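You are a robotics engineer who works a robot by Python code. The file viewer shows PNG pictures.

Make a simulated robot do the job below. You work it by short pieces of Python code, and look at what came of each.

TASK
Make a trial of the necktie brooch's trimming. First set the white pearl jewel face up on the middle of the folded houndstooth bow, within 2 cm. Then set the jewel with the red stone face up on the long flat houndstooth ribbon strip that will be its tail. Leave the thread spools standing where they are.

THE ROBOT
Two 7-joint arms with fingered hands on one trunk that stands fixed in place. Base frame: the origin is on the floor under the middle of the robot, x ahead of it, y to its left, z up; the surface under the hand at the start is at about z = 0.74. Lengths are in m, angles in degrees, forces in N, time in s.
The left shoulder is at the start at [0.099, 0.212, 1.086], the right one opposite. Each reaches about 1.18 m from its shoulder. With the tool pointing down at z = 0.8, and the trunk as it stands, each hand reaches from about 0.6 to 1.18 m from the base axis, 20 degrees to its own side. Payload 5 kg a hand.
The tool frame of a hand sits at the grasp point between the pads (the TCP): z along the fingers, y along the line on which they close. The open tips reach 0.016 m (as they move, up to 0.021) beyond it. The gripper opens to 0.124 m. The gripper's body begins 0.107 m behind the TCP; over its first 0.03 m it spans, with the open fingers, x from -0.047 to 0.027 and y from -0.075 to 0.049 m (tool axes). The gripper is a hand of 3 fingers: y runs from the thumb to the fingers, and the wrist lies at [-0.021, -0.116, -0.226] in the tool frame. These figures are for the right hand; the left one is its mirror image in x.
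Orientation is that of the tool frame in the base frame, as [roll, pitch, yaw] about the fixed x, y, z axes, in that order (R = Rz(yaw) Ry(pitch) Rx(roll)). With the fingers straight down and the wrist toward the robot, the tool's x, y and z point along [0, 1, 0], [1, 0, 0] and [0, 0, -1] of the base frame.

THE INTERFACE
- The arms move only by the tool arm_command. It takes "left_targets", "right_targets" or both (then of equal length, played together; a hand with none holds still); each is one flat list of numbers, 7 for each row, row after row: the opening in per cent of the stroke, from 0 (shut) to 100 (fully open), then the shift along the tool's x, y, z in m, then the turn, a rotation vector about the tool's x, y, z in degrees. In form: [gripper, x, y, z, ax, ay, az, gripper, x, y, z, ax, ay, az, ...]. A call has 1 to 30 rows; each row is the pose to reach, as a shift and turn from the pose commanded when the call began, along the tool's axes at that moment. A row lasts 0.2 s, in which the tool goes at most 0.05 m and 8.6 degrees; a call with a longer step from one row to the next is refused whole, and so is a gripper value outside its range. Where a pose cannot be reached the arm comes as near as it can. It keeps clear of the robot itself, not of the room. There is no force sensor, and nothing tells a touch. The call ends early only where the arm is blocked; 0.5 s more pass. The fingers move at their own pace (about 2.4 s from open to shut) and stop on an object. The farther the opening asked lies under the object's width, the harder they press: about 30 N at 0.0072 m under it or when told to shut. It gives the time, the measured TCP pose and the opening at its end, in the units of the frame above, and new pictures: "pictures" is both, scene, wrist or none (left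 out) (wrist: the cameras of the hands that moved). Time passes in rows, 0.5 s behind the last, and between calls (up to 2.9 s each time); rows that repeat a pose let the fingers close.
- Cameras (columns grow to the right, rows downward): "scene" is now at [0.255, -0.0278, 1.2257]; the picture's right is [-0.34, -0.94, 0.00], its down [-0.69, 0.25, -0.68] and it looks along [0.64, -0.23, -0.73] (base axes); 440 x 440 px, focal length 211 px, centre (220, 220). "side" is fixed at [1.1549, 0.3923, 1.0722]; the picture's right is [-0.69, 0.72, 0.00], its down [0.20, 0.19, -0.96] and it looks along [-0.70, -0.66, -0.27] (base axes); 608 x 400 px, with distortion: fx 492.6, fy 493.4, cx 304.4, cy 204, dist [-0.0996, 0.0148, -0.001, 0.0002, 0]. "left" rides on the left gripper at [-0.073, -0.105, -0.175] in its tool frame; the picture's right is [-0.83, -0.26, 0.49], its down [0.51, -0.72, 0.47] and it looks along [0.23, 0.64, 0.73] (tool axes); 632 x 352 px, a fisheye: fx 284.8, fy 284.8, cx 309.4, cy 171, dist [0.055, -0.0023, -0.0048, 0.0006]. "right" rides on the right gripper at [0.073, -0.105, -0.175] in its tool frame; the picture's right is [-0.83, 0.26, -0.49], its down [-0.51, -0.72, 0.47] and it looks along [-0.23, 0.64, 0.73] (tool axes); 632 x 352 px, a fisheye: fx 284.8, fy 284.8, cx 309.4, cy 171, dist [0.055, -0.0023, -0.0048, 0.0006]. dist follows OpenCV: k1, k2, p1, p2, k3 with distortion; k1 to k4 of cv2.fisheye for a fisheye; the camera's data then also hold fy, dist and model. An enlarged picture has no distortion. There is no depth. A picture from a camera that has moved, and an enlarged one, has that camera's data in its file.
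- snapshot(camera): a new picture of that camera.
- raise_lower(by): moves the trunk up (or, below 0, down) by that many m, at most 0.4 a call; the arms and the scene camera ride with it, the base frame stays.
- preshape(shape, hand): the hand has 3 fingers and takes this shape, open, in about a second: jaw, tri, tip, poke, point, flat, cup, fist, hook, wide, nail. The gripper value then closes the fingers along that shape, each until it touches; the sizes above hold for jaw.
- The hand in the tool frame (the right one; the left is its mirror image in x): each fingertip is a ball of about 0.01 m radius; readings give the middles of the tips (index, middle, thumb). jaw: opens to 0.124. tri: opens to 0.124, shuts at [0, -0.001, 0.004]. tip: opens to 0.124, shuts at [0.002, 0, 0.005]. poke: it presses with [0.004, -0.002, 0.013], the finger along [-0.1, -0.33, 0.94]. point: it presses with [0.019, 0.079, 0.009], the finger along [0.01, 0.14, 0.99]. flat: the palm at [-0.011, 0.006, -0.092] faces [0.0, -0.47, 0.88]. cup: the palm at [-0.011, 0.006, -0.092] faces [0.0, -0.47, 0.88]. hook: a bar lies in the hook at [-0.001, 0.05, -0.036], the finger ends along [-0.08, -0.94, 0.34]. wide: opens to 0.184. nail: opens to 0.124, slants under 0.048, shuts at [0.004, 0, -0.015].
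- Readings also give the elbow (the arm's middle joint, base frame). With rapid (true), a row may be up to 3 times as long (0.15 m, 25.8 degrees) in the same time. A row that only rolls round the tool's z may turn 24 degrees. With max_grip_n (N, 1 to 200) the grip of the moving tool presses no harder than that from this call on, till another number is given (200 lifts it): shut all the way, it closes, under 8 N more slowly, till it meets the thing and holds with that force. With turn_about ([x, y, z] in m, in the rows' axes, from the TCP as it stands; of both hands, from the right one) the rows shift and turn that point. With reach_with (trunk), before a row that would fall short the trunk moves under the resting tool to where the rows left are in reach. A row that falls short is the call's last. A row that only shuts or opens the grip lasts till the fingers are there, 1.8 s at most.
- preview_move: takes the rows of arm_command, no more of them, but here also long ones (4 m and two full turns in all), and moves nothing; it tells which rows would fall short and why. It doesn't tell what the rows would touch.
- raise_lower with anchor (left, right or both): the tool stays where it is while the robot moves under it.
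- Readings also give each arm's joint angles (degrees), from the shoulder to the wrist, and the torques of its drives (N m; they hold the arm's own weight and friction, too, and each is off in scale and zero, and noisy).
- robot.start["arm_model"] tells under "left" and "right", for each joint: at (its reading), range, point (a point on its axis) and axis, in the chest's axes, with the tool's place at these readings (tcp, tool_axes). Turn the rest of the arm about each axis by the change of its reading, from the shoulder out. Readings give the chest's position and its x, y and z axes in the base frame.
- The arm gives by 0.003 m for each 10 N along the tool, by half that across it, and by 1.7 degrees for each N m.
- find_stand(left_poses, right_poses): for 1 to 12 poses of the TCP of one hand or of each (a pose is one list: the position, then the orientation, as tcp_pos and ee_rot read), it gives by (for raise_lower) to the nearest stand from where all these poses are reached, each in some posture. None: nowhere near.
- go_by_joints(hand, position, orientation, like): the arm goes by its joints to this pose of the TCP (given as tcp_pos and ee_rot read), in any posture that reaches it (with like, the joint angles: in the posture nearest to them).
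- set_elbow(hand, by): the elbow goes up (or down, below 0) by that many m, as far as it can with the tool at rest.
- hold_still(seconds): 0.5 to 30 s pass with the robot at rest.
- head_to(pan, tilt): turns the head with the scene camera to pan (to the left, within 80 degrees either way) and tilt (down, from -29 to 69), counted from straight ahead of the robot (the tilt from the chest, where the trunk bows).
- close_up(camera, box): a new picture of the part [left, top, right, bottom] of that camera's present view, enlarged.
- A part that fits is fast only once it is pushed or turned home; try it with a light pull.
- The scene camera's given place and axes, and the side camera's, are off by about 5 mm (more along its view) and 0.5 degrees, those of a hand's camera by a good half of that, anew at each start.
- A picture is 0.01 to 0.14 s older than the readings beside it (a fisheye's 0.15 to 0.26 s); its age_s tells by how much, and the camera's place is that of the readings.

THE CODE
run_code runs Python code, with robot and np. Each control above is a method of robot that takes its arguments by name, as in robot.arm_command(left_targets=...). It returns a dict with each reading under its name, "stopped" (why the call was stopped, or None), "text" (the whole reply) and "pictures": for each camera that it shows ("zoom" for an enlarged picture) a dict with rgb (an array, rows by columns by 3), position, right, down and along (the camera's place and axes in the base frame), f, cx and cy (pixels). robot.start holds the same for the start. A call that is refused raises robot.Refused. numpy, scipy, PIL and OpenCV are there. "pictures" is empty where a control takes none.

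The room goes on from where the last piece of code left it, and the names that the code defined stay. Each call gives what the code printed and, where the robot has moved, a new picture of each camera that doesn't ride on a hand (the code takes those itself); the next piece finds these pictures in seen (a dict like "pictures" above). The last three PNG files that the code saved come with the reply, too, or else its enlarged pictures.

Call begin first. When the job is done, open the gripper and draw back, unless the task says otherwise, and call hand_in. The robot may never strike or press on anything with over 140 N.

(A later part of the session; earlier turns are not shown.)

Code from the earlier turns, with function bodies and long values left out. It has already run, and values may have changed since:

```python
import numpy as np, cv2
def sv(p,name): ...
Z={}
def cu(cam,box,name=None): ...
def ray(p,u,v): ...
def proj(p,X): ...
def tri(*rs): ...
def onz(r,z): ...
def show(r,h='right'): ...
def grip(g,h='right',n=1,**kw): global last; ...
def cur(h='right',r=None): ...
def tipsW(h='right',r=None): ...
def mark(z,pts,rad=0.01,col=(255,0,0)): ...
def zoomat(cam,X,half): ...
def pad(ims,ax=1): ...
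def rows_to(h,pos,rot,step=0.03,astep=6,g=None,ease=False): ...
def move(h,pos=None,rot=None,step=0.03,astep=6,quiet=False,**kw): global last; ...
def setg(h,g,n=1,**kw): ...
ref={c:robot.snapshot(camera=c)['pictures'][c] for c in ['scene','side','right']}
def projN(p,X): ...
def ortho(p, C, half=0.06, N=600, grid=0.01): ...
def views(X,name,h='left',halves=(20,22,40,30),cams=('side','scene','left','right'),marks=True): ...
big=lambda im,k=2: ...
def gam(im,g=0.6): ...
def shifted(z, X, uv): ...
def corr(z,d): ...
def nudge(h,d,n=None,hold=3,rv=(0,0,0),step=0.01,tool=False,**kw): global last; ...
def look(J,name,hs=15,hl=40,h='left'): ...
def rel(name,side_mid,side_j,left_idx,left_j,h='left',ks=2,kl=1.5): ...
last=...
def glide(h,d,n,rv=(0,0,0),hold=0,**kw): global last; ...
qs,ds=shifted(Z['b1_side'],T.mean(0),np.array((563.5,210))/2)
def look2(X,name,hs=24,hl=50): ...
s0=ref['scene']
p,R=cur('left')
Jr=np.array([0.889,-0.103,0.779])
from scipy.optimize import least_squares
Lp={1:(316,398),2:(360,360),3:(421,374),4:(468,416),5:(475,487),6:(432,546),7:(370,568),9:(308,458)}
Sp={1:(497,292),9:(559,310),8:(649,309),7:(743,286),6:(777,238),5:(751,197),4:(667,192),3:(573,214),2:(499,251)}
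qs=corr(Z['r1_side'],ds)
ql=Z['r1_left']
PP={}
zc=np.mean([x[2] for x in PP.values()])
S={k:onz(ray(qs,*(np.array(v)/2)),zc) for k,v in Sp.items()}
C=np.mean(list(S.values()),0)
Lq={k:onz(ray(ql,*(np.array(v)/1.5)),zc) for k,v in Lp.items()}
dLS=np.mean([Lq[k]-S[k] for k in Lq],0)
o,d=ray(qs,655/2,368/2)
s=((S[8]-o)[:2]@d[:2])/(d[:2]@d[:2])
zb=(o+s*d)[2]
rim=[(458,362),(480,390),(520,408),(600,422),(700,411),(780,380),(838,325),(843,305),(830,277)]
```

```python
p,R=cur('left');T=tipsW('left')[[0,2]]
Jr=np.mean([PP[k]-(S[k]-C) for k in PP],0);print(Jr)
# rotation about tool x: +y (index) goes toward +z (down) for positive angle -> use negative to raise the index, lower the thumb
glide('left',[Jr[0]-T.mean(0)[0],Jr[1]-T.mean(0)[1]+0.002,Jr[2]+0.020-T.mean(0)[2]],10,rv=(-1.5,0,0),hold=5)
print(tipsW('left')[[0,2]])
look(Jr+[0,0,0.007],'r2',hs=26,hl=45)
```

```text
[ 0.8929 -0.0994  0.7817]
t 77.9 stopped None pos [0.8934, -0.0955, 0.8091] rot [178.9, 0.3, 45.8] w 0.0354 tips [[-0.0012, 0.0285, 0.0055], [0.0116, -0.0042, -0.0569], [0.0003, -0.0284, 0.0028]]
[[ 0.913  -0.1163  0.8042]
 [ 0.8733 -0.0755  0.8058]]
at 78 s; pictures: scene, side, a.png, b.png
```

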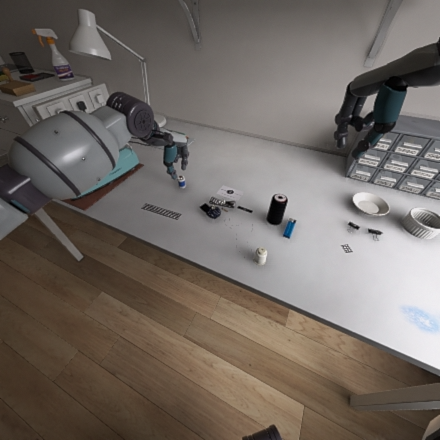

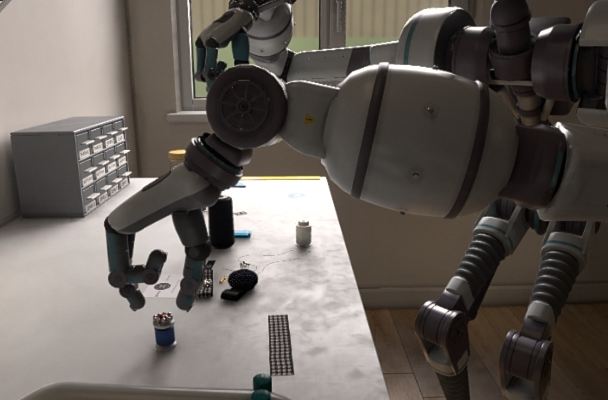

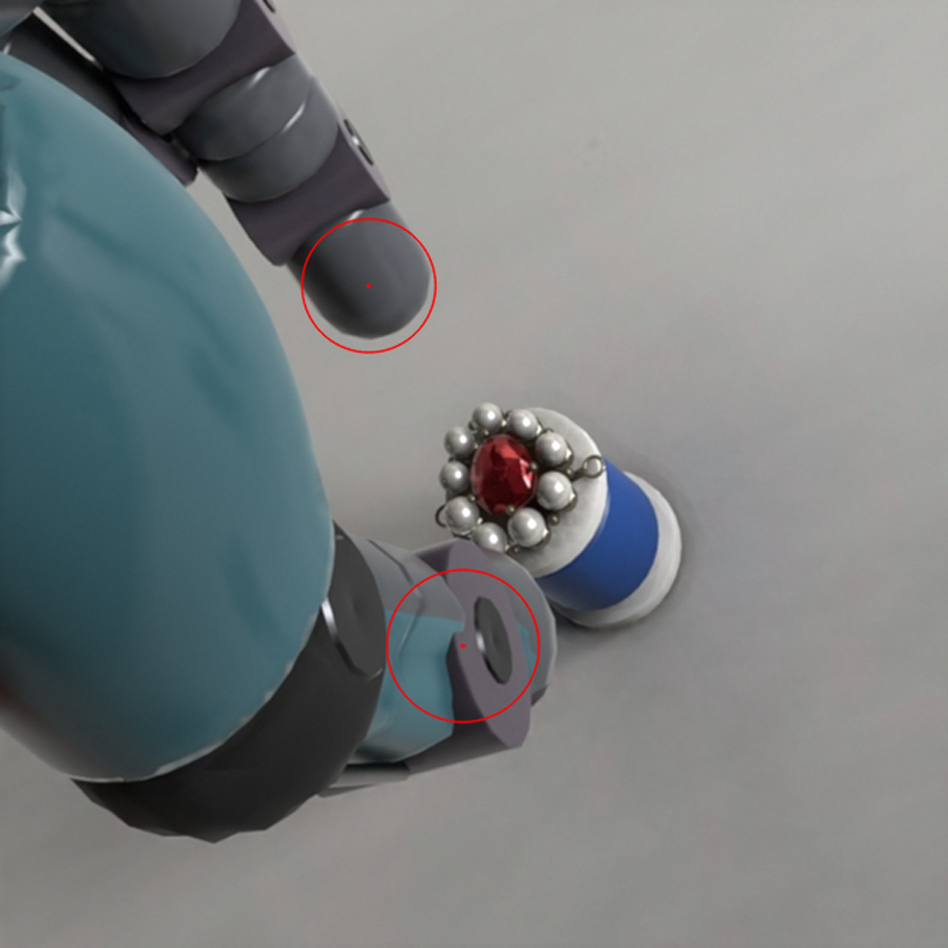

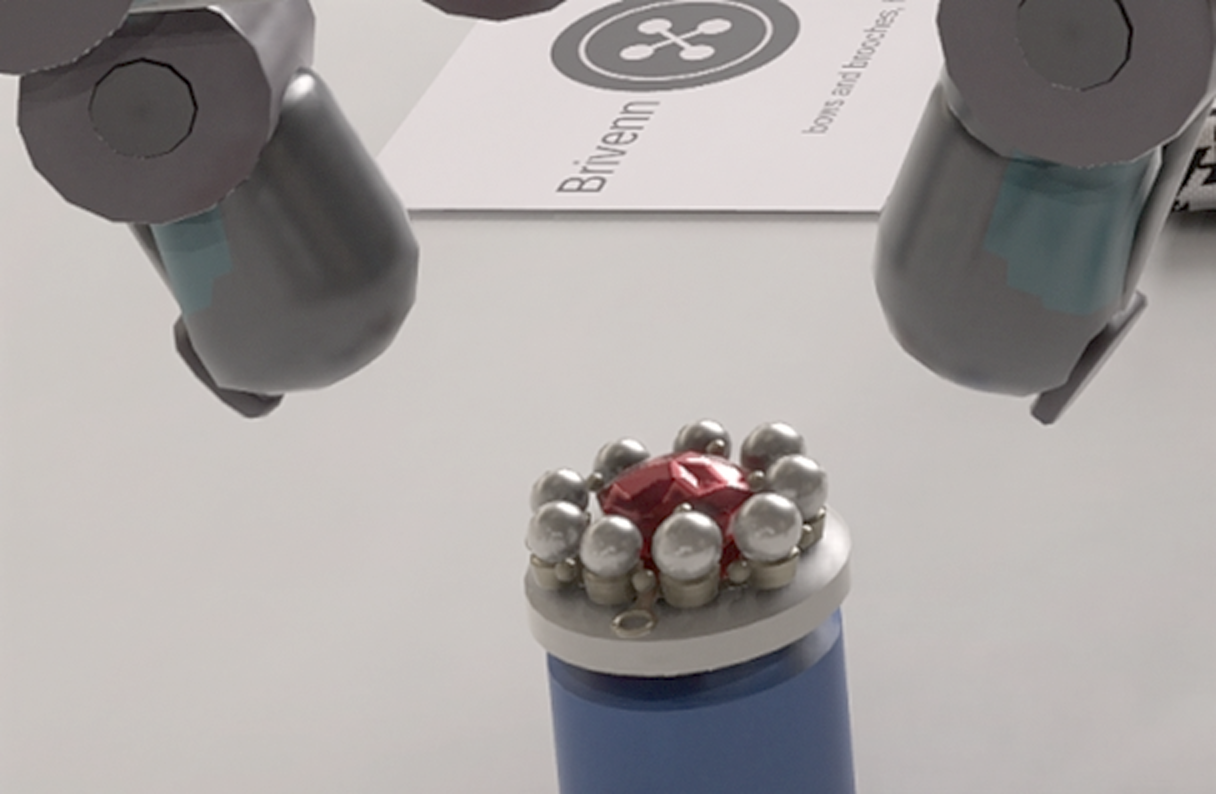

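```python
Jr=rel('r2',(650,271),(675.2,499.3),(369,277),(500.6,475.4))
T=tipsW('left')[[0,2]];d=Jr-T.mean(0);print(d)
p,R=cur('left');ex=R.apply([1,0,0])
glide('left',d+ex*0.001+[0,0,0.004],8,hold=5)
setg('left',24,n=3,max_grip_n=1.5)
look(Jr,'r3',hs=22,hl=40)
```

```text
ds [0.0045 0.0037] dl [ 0.0006 -0.0051] X [ 0.8915 -0.0987  0.783 ] [0.0002, 0.0002] rel tool [-0.003   0.0003  0.022 ]
[-0.0016 -0.0027 -0.022 ]
t 80.6 stopped None pos [0.8919, -0.098, 0.7899] rot [178.9, 0.3, 45.8] w 0.0354 tips [[-0.0012, 0.0285, 0.0055], [0.0116, -0.0042, -0.0569], [0.0003, -0.0284, 0.0028]]
t 81.6 stopped None pos [0.8919, -0.098, 0.7899] rot [178.9, 0.3, 45.8] w 0.0288 tips [[-0.0001, 0.0238, 0.0048], [0.0116, -0.0042, -0.0569], [-0.0001, -0.0262, 0.004]]
at 82 s; pictures: scene, side, a.png, b.png
```

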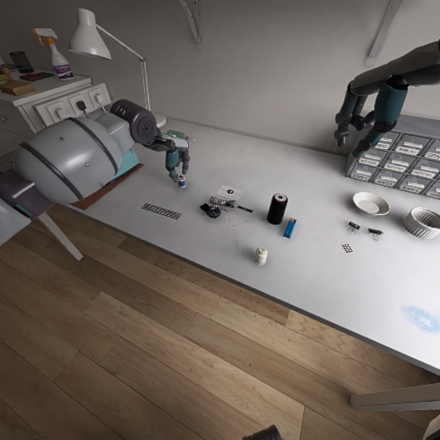

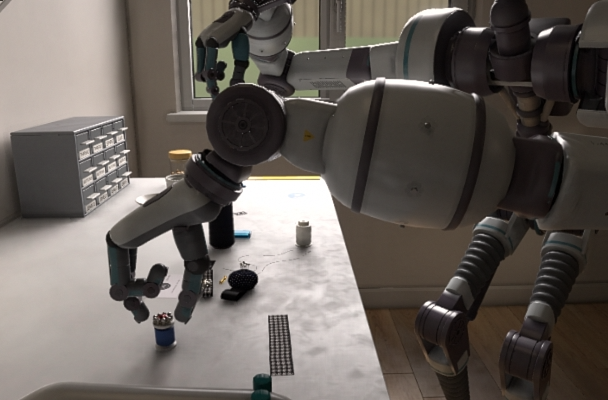

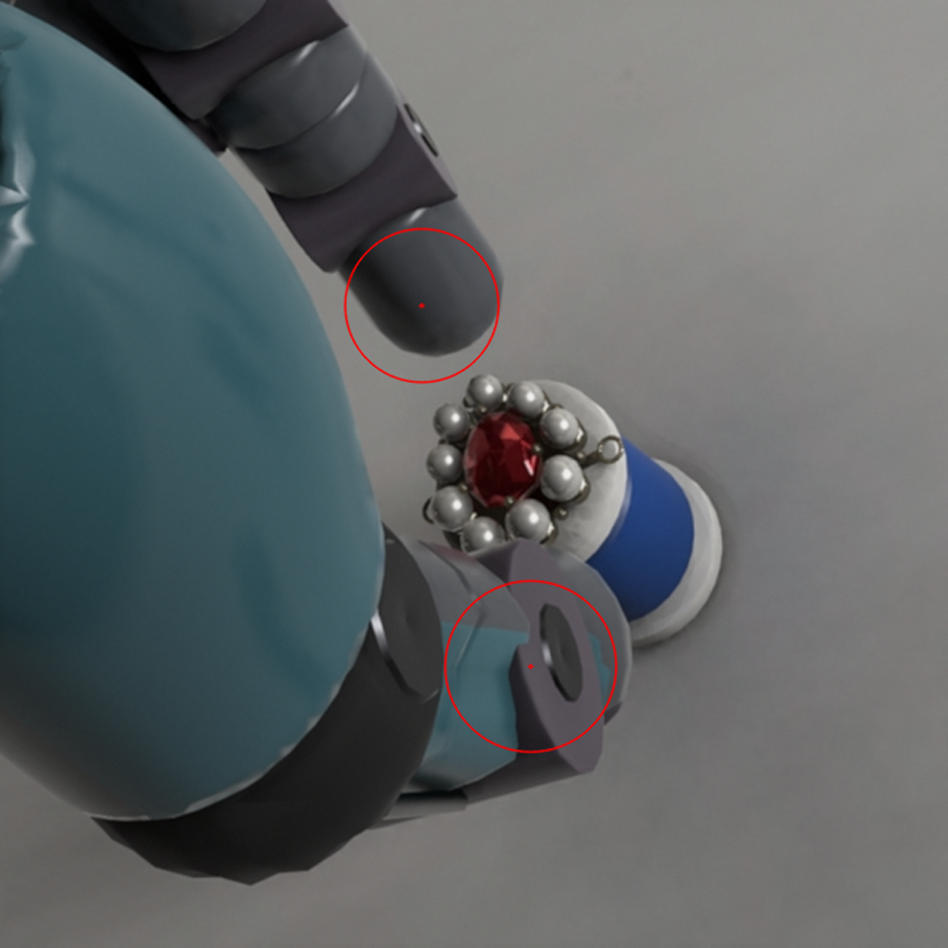

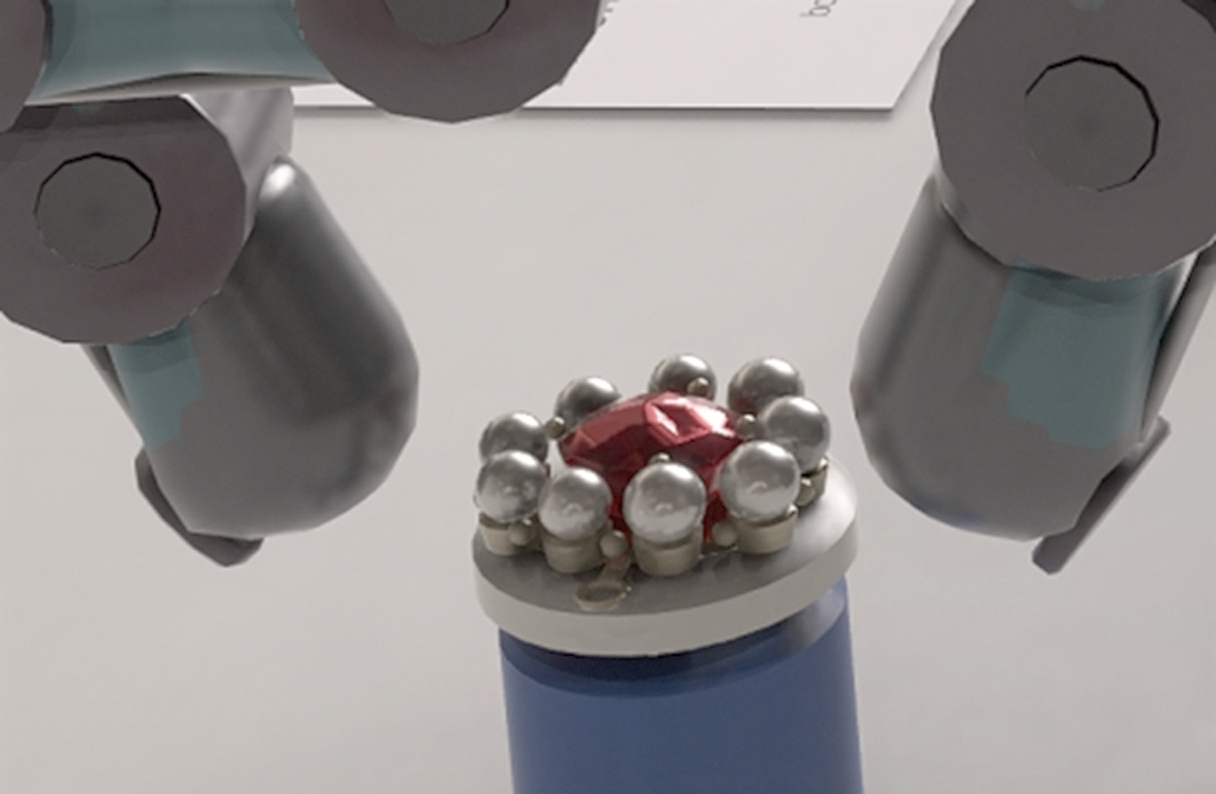

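```python
Jr=rel('r3',(637,394),(650.4,449),(435,287),(499.1,460.3))
print(tipsW('left')[[0,2]])
# pixel of a fixed tool-frame point vs. given camera pose: see how much the given camera pose jitters
for n in ['w5','w12','w15','r2','r3']:
    z=Z[n+'_left'];print(n,z['position'],z['along'],z['f'],z['cx'],z['cy'])
```

```text
ds [0.0016 0.0008] dl [ 0.0078 -0.0101] X [ 0.891  -0.0973  0.7815] [0.0006, 0.0006] rel tool [ 0.     -0.0001  0.0039]
[[ 0.9089 -0.1147  0.7856]
 [ 0.8731 -0.0799  0.7854]]
w5 [ 0.3859 -0.2061  0.9772] [ 0.6193 -0.2823 -0.7327] 1183.7 303.9 54.5
w12 [ 0.3836 -0.2046  0.9749] [ 0.6198 -0.2814 -0.7326] 1194.7 315.3 61.4
w15 [ 0.3853 -0.205   0.9736] [ 0.6191 -0.2826 -0.7327] 1193.8 310.8 52.6
r2 [ 0.7682 -0.0726  0.982 ] [ 0.6281 -0.2913 -0.7216] 1040.2 264.2 74.6
r3 [ 0.7661 -0.0755  0.9632] [ 0.6286 -0.2905 -0.7214] 1183.7 303.9 50.1
at 82 s; pictures: none, as the robot has not moved
```

```python
nudge('left',[0.001,-0.0007,0.0032],tool=True,step=0.0012,hold=5)
look(Jr,'r4',hs=22,hl=40)
```

```text
t 83.3 stopped None pos [0.8934, -0.0984, 0.7862] rot [178.9, 0.2, 45.8] w 0.0287 tips [[-0.0001, 0.0238, 0.0048], [0.0116, -0.0042, -0.0569], [-0.0001, -0.0262, 0.004]]
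at 83 s; pictures: scene, side, a.png, b.png
```

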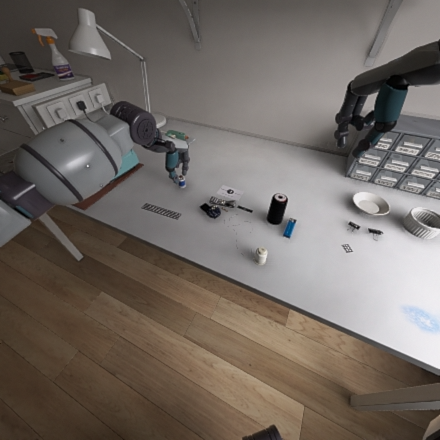

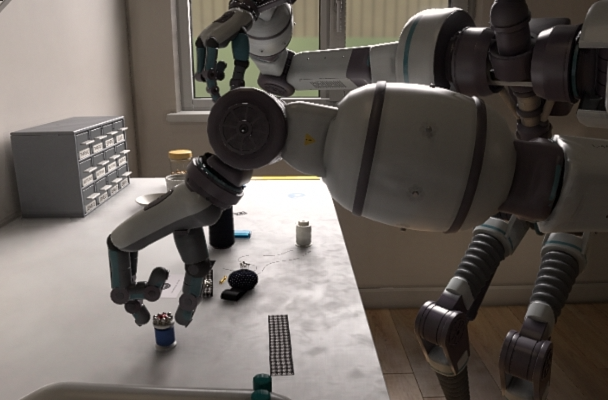

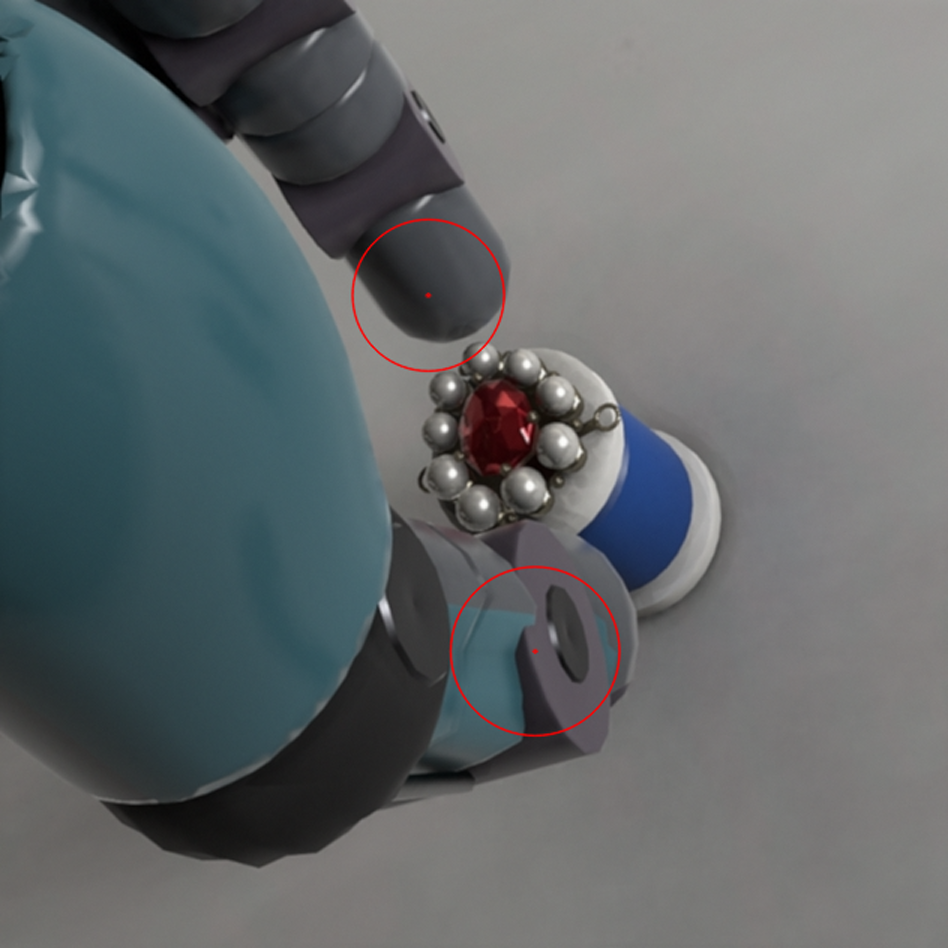

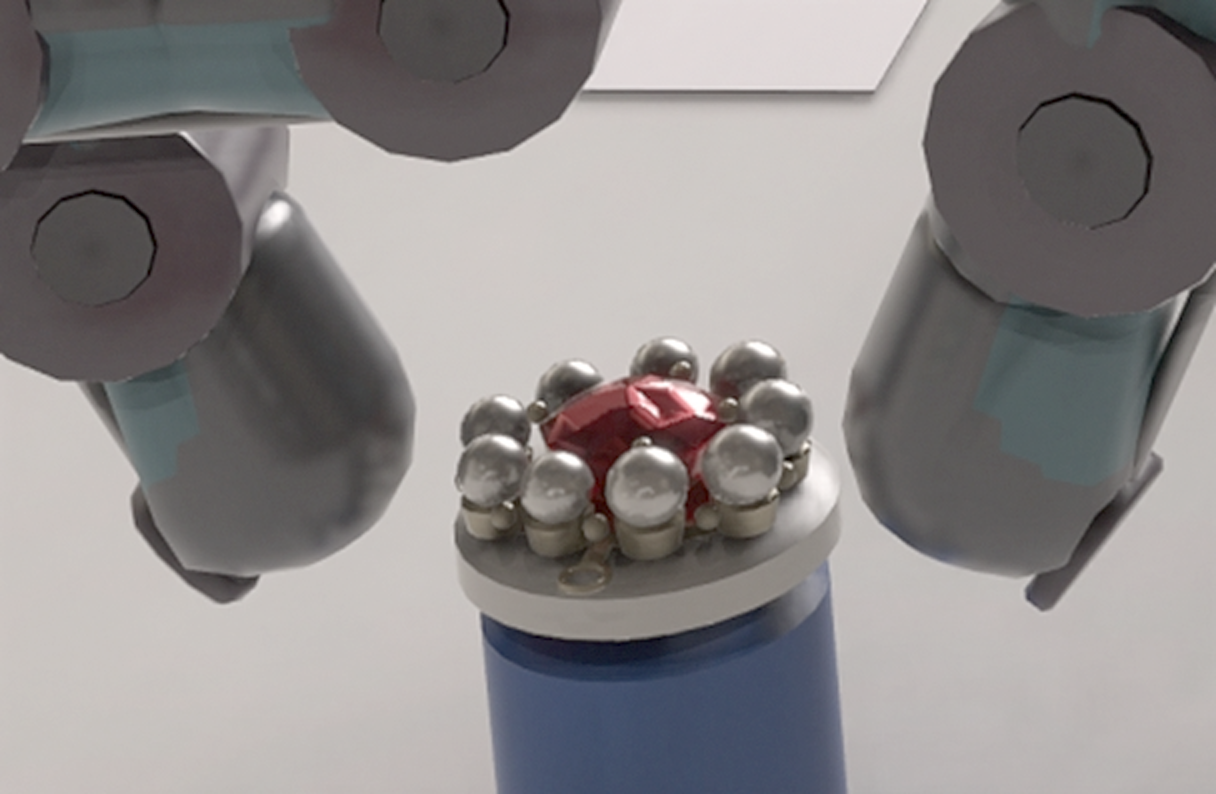

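```python
rel('r4',(632,431.5),(632.4,432),(441,272),(495.2,428.8))
setg('left',0,n=5,max_grip_n=1.5)
last=robot.hold_still(seconds=1.0);show(last,'left')
look(Jr+[0,0,-0.004],'r5',hs=24,hl=40)
sv(big(zoomat('right',Jr,14)['rgb'],1.3),'c.png')
```

```text
ds [0.0052 0.0009] dl [ 0.0075 -0.0128] X [ 0.8923 -0.0986  0.7814] [0.0003, 0.0003] rel tool [-0.0008  0.0005  0.0004]
t 84.9 stopped None pos [0.8934, -0.0983, 0.7863] rot [178.9, 0.3, 45.8] w 0.0205 tips [[-0.0022, 0.0193, 0.0055], [0.0122, -0.0032, -0.06], [0.0002, -0.0231, 0.0046]]
t 86.0 stopped None pos [0.8934, -0.0983, 0.7863] rot [178.9, 0.3, 45.8] w 0.0205 tips [[-0.0022, 0.0193, 0.0055], [0.0122, -0.0032, -0.06], [0.0002, -0.0231, 0.0046]]
at 87 s; pictures: scene, side, a.png, b.png, c.png
```

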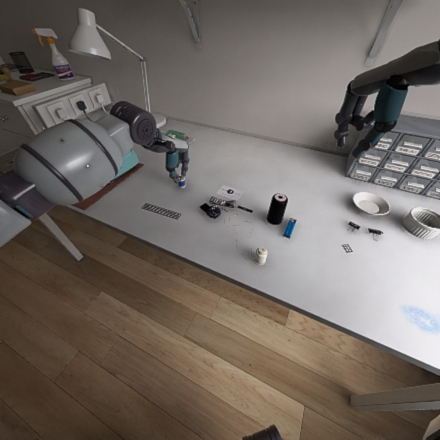

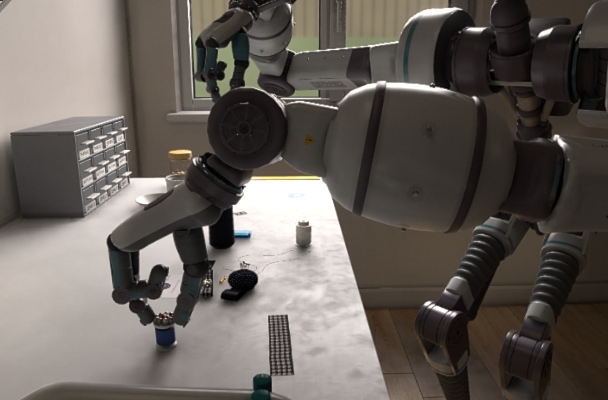

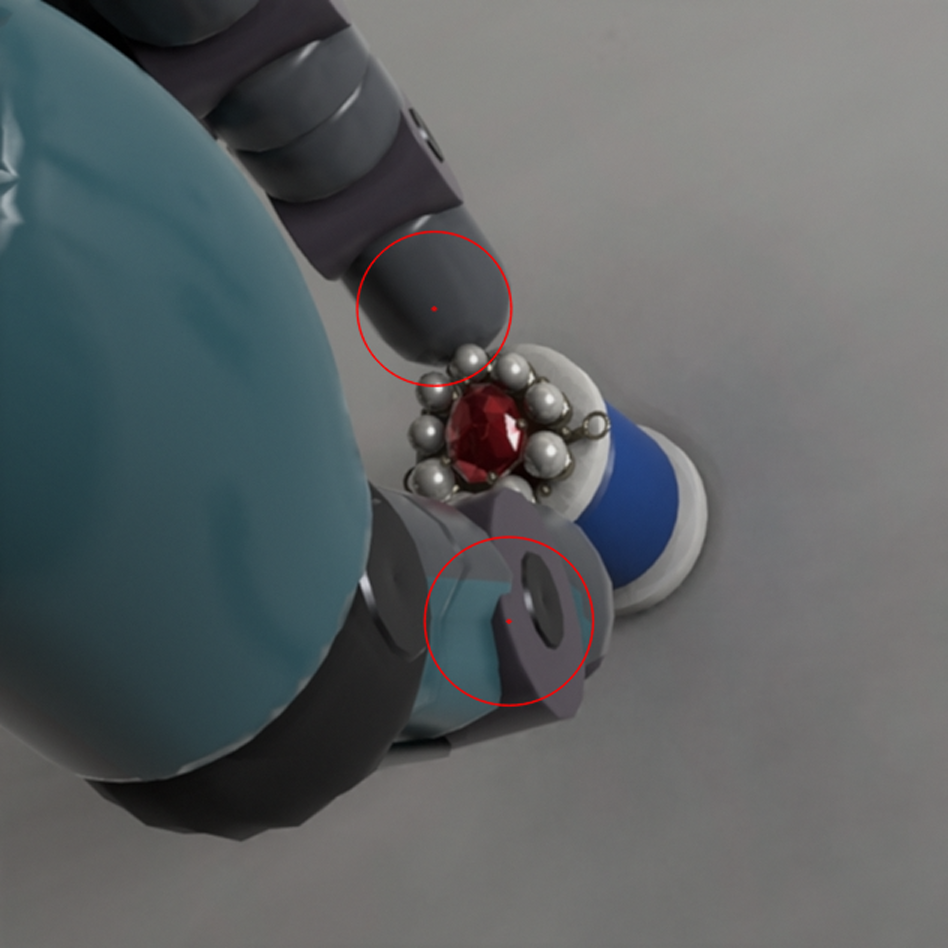

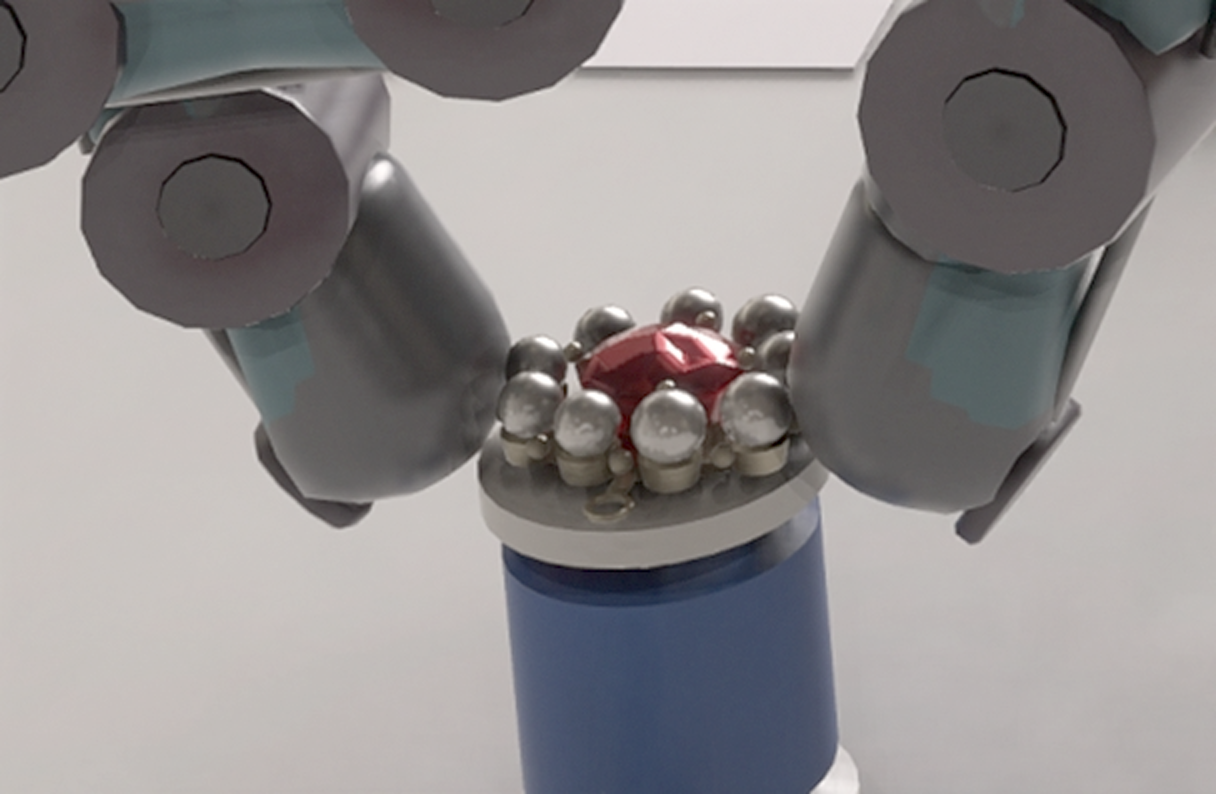

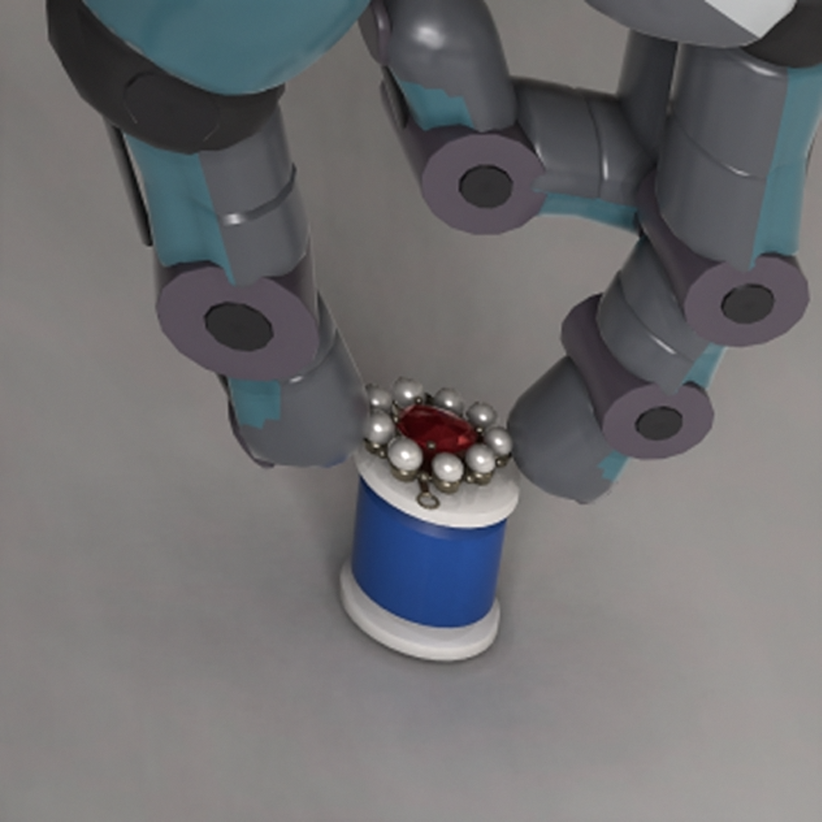

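```python
Xs=Jr+[0,0,-0.016]
i0=gam(zoomat('side',Xs,26)['rgb'])
nudge('left',[0,0,0.002],step=0.0007,hold=3)
i1=gam(zoomat('side',Xs,26)['rgb'])
sv(big(pad([i0[:,100:500],i1[:,100:500]]),2),'c.png')
look(Jr+[0,0,-0.004],'r6',hs=24,hl=40)
```

```text
t 88.5 stopped None pos [0.8927, -0.0981, 0.788] rot [178.9, 0.2, 45.8] w 0.0204 tips [[-0.0022, 0.0193, 0.0055], [0.0122, -0.0032, -0.06], [0.0002, -0.0231, 0.0046]]
at 89 s; pictures: scene, side, c.png, a.png, b.png
```

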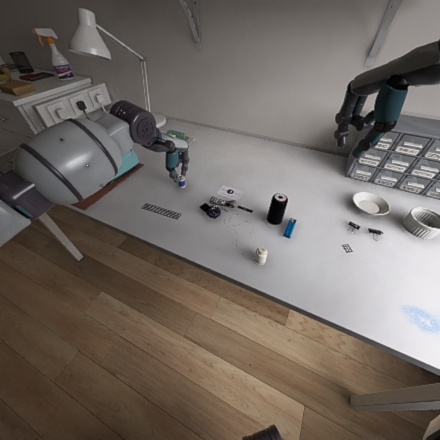

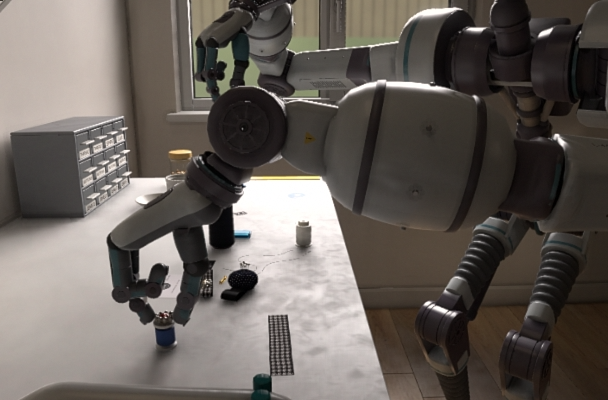

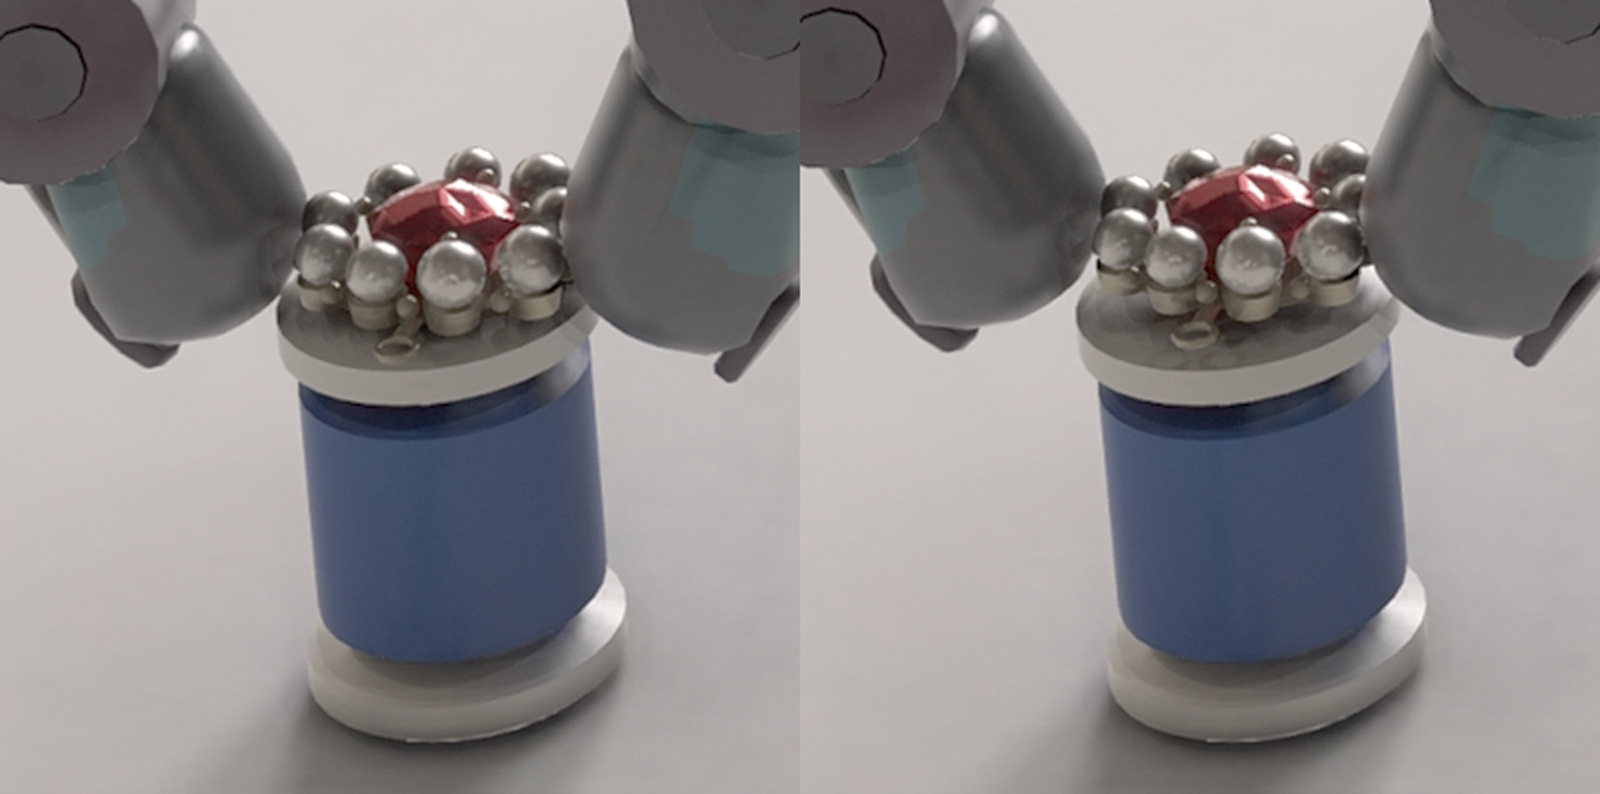

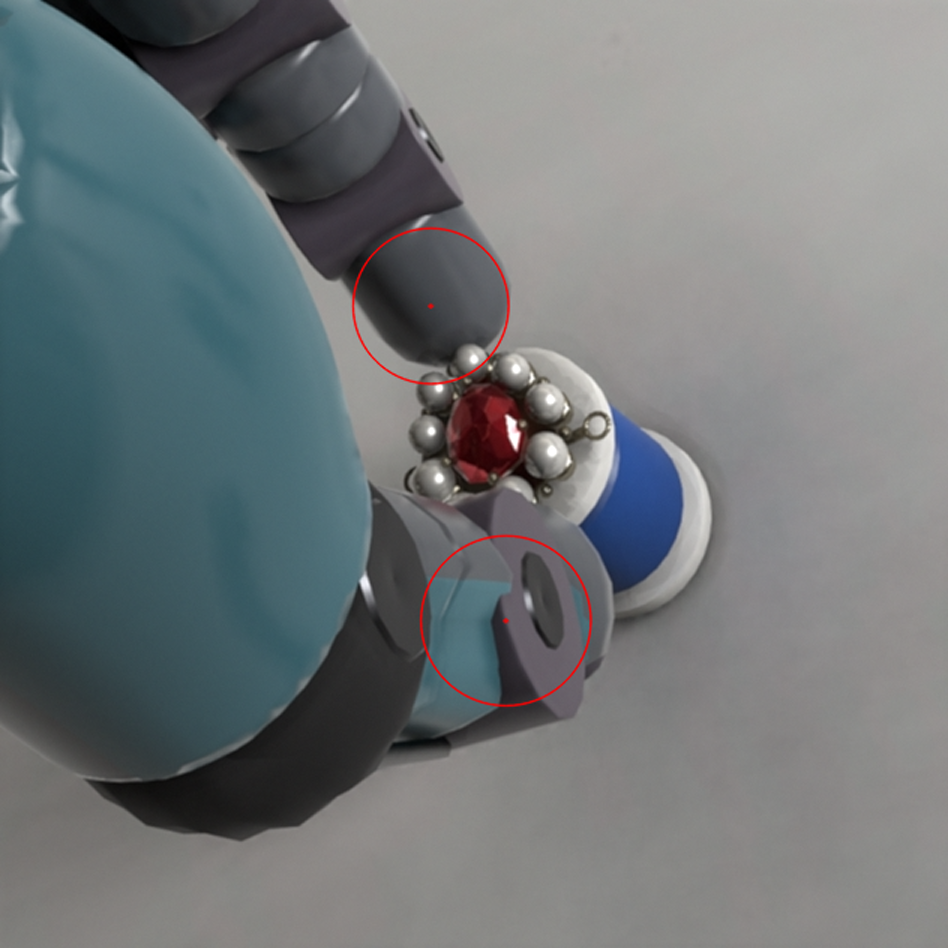

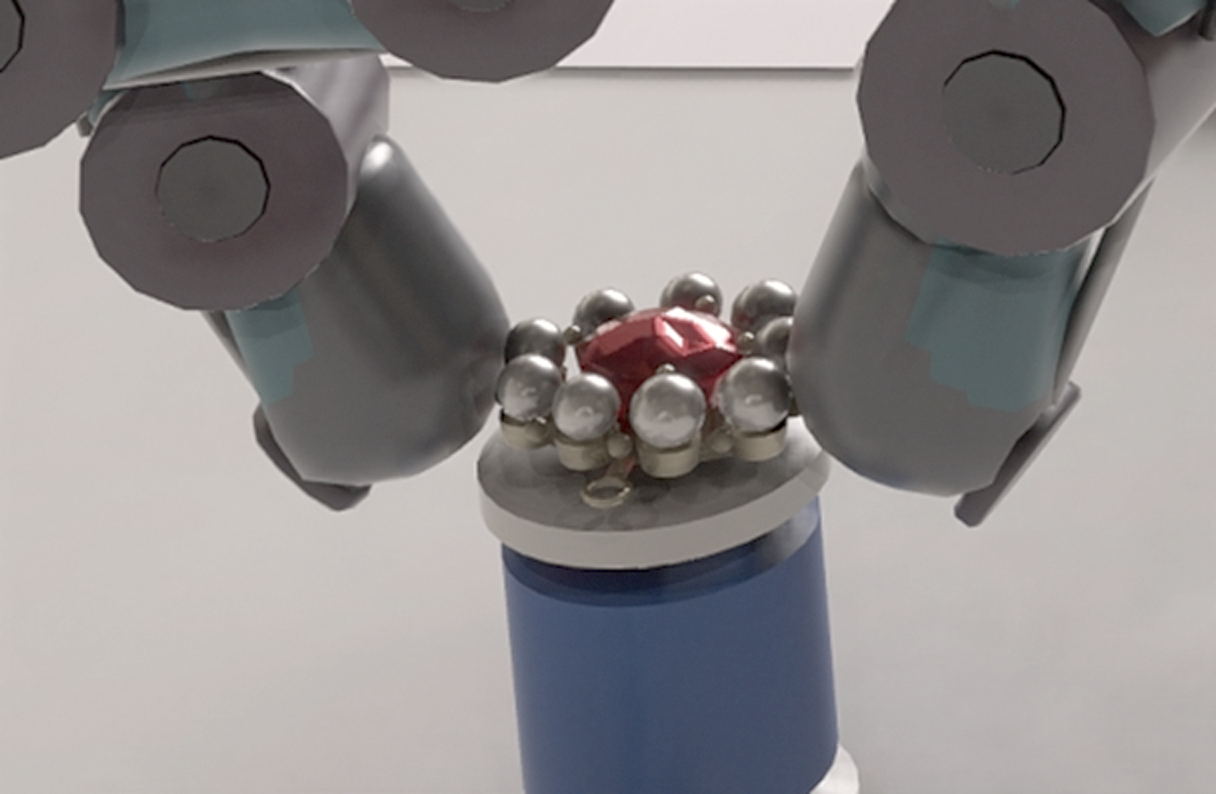

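```python
def handview():
    return cu('left',[290,180,350,240])['rgb']
h0=handview()
nudge('left',[0,0,0.0015],step=0.0007,hold=2)
last=robot.hold_still(seconds=4.0);show(last,'left')
h1=handview()
sv(pad([h0,h1,cv2.absdiff(np.ascontiguousarray(h0),np.ascontiguousarray(h1))]),'a.png')
sv(big(gam(zoomat('side',Jr+[0,0,-0.004],24)['rgb'])),'b.png')
Z['strip_side']=zoomat('side',[0.783,-0.004,0.74],42);sv(big(gam(Z['strip_side']['rgb'])),'c.png')
```

```text
t 89.6 stopped None pos [0.8925, -0.0982, 0.7881] rot [178.9, 0.2, 45.8] w 0.0204 tips [[-0.0022, 0.0193, 0.0055], [0.0122, -0.0032, -0.06], [0.0002, -0.0231, 0.0046]]
t 93.6 stopped None pos [0.8925, -0.0982, 0.7881] rot [178.9, 0.2, 45.8] w 0.0204 tips [[-0.0022, 0.0193, 0.0055], [0.0122, -0.0032, -0.06], [0.0002, -0.0231, 0.0046]]
at 94 s; pictures: scene, side, a.png, b.png, c.png
```

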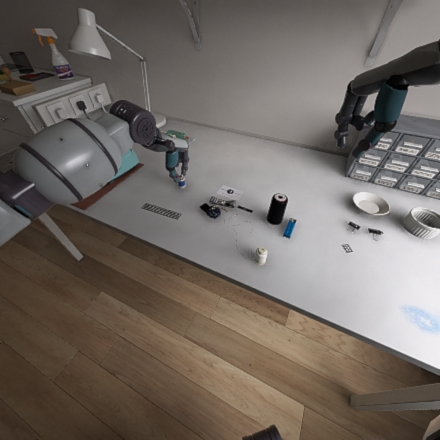

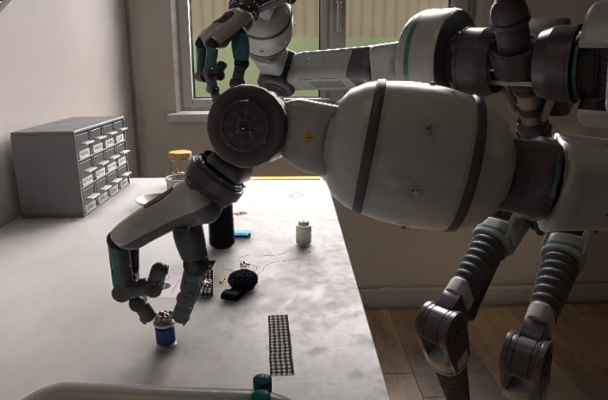

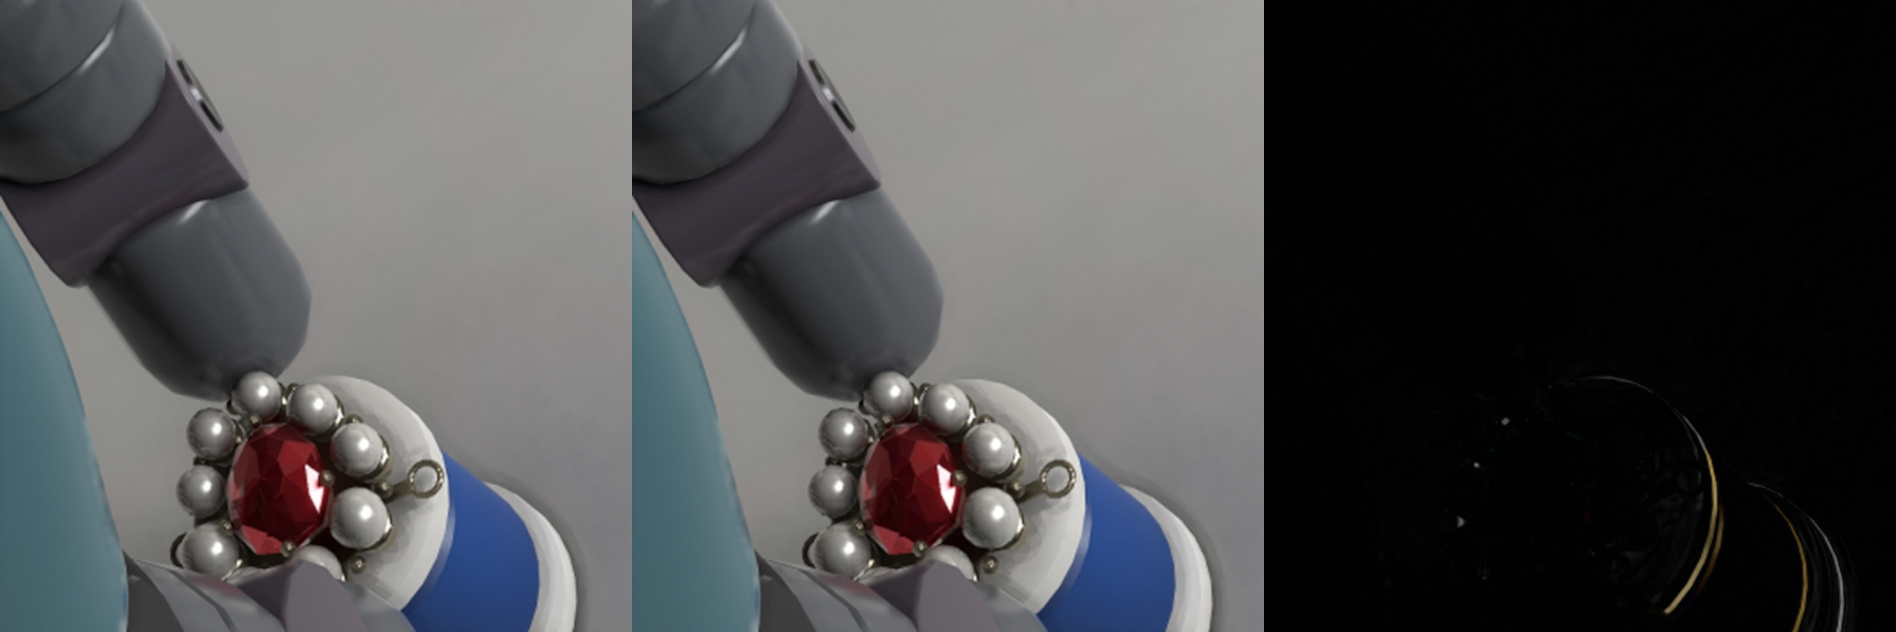

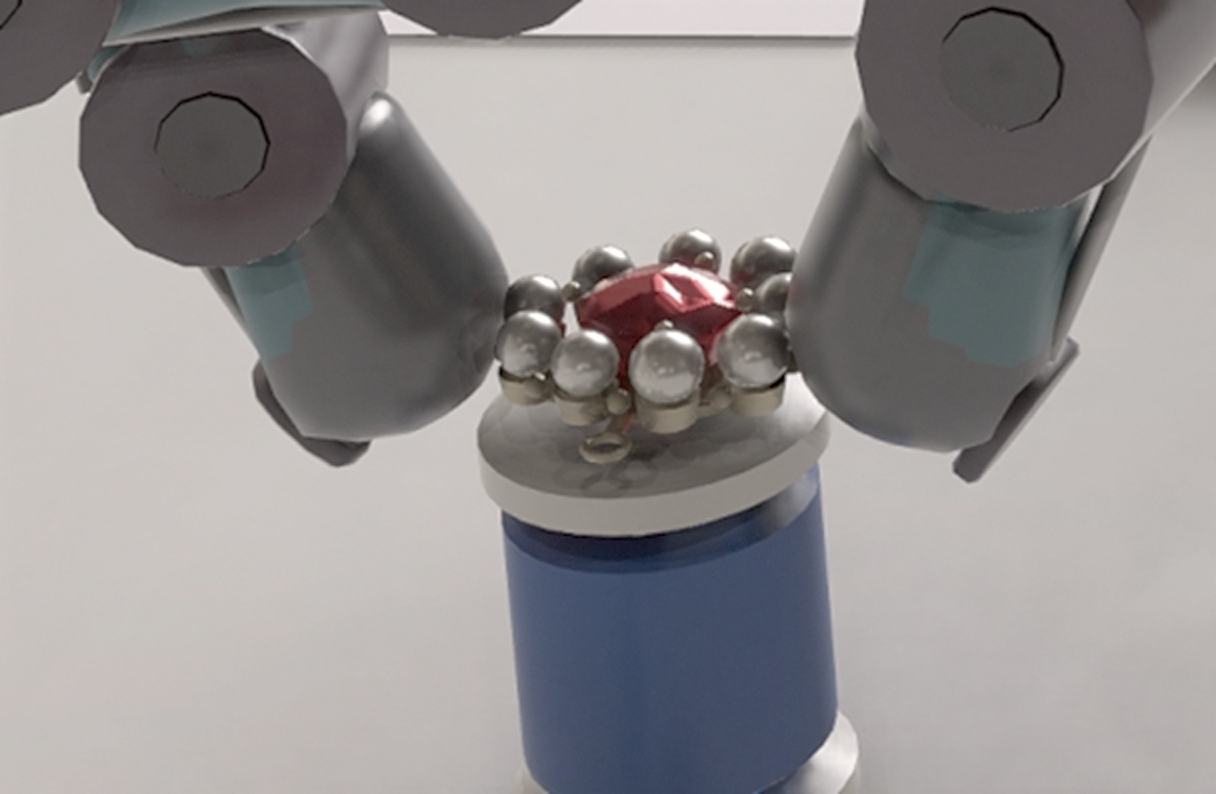

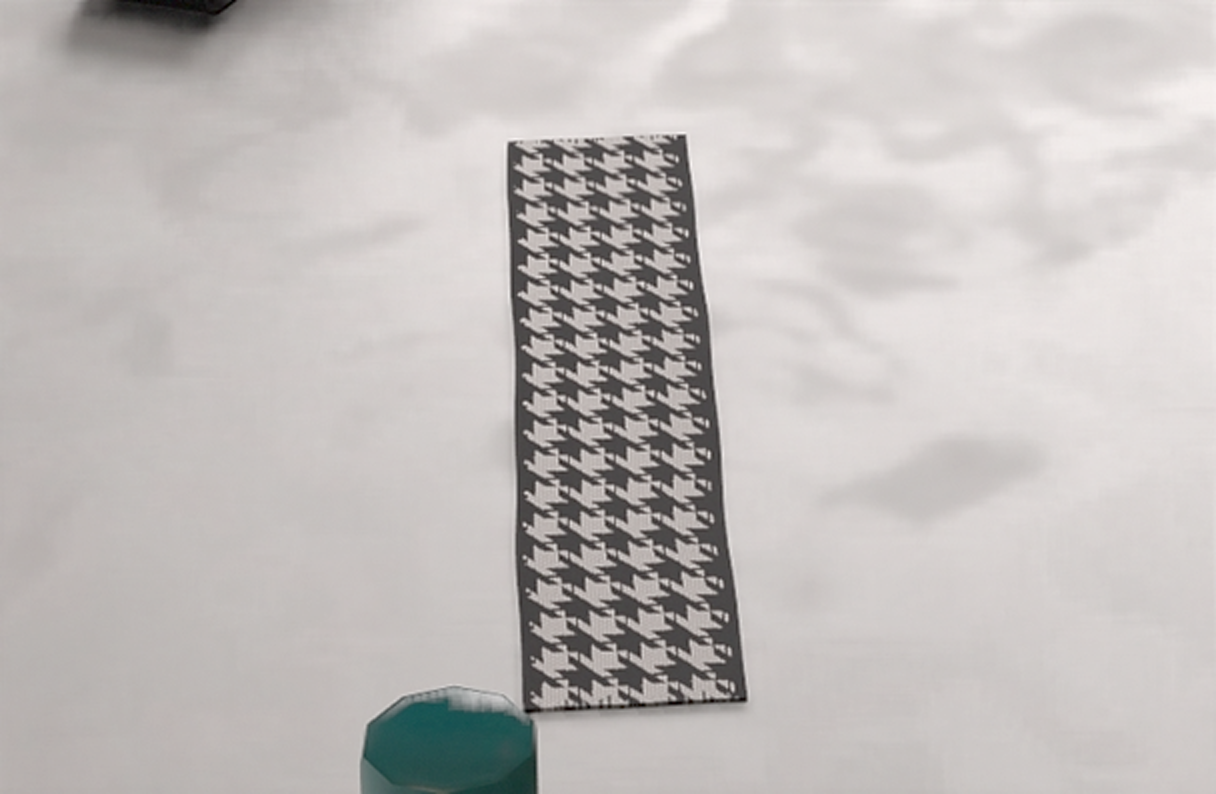

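```python
qs=corr(Z['strip_side'],np.array([0.004,0.001]))
cs=np.array([onz(ray(qs,u/2,v/2),0.7408) for u,v in [(508,141),(686,134),(747,700),(526,712)]]);print(cs)
Sc=cs.mean(0);print(Sc)
glide('left',[0,0,0.018],8,hold=1)
h2=handview()
p,R=cur('left');T=tipsW('left')[[0,2]]
if abs(last['left_width']-0.0204)<0.002:
    d=Sc-T.mean(0);d[2]=0
    glide('left',d*0.4,10,rv=(1.2,0,0))
    glide('left',d*0.6+[0,0,-0.027],14,hold=4)
h3=handview()
look2(Sc+[0,0,0.015],'s1',hs=45,hl=75);sv(pad([h1,h2,h3]),'c.png')
```

```text
[[ 0.7485 -0.0667  0.7408]
 [ 0.7285 -0.0488  0.7408]
 [ 0.8216  0.0569  0.7408]
 [ 0.8416  0.0393  0.7408]]
[ 0.785  -0.0048  0.7408]
t 95.5 stopped None pos [0.8926, -0.0977, 0.8085] rot [178.9, 0.2, 45.8] w 0.0204 tips [[-0.0022, 0.0193, 0.0055], [0.0122, -0.0032, -0.06], [0.0002, -0.0231, 0.0046]]
t 97.9 stopped None pos [0.851, -0.0605, 0.8076] rot [179.8, 0.2, 45.9] w 0.0204 tips [[-0.0022, 0.0193, 0.0055], [0.0122, -0.0032, -0.06], [0.0002, -0.0231, 0.0046]]
t 101.6 stopped None pos [0.7876, -0.006, 0.7813] rot [179.8, 0.2, 45.9] w 0.0204 tips [[-0.0022, 0.0193, 0.0055], [0.0122, -0.0032, -0.06], [0.0002, -0.0231, 0.0046]]
at 102 s; pictures: scene, side, a.png, b.png, c.png
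```

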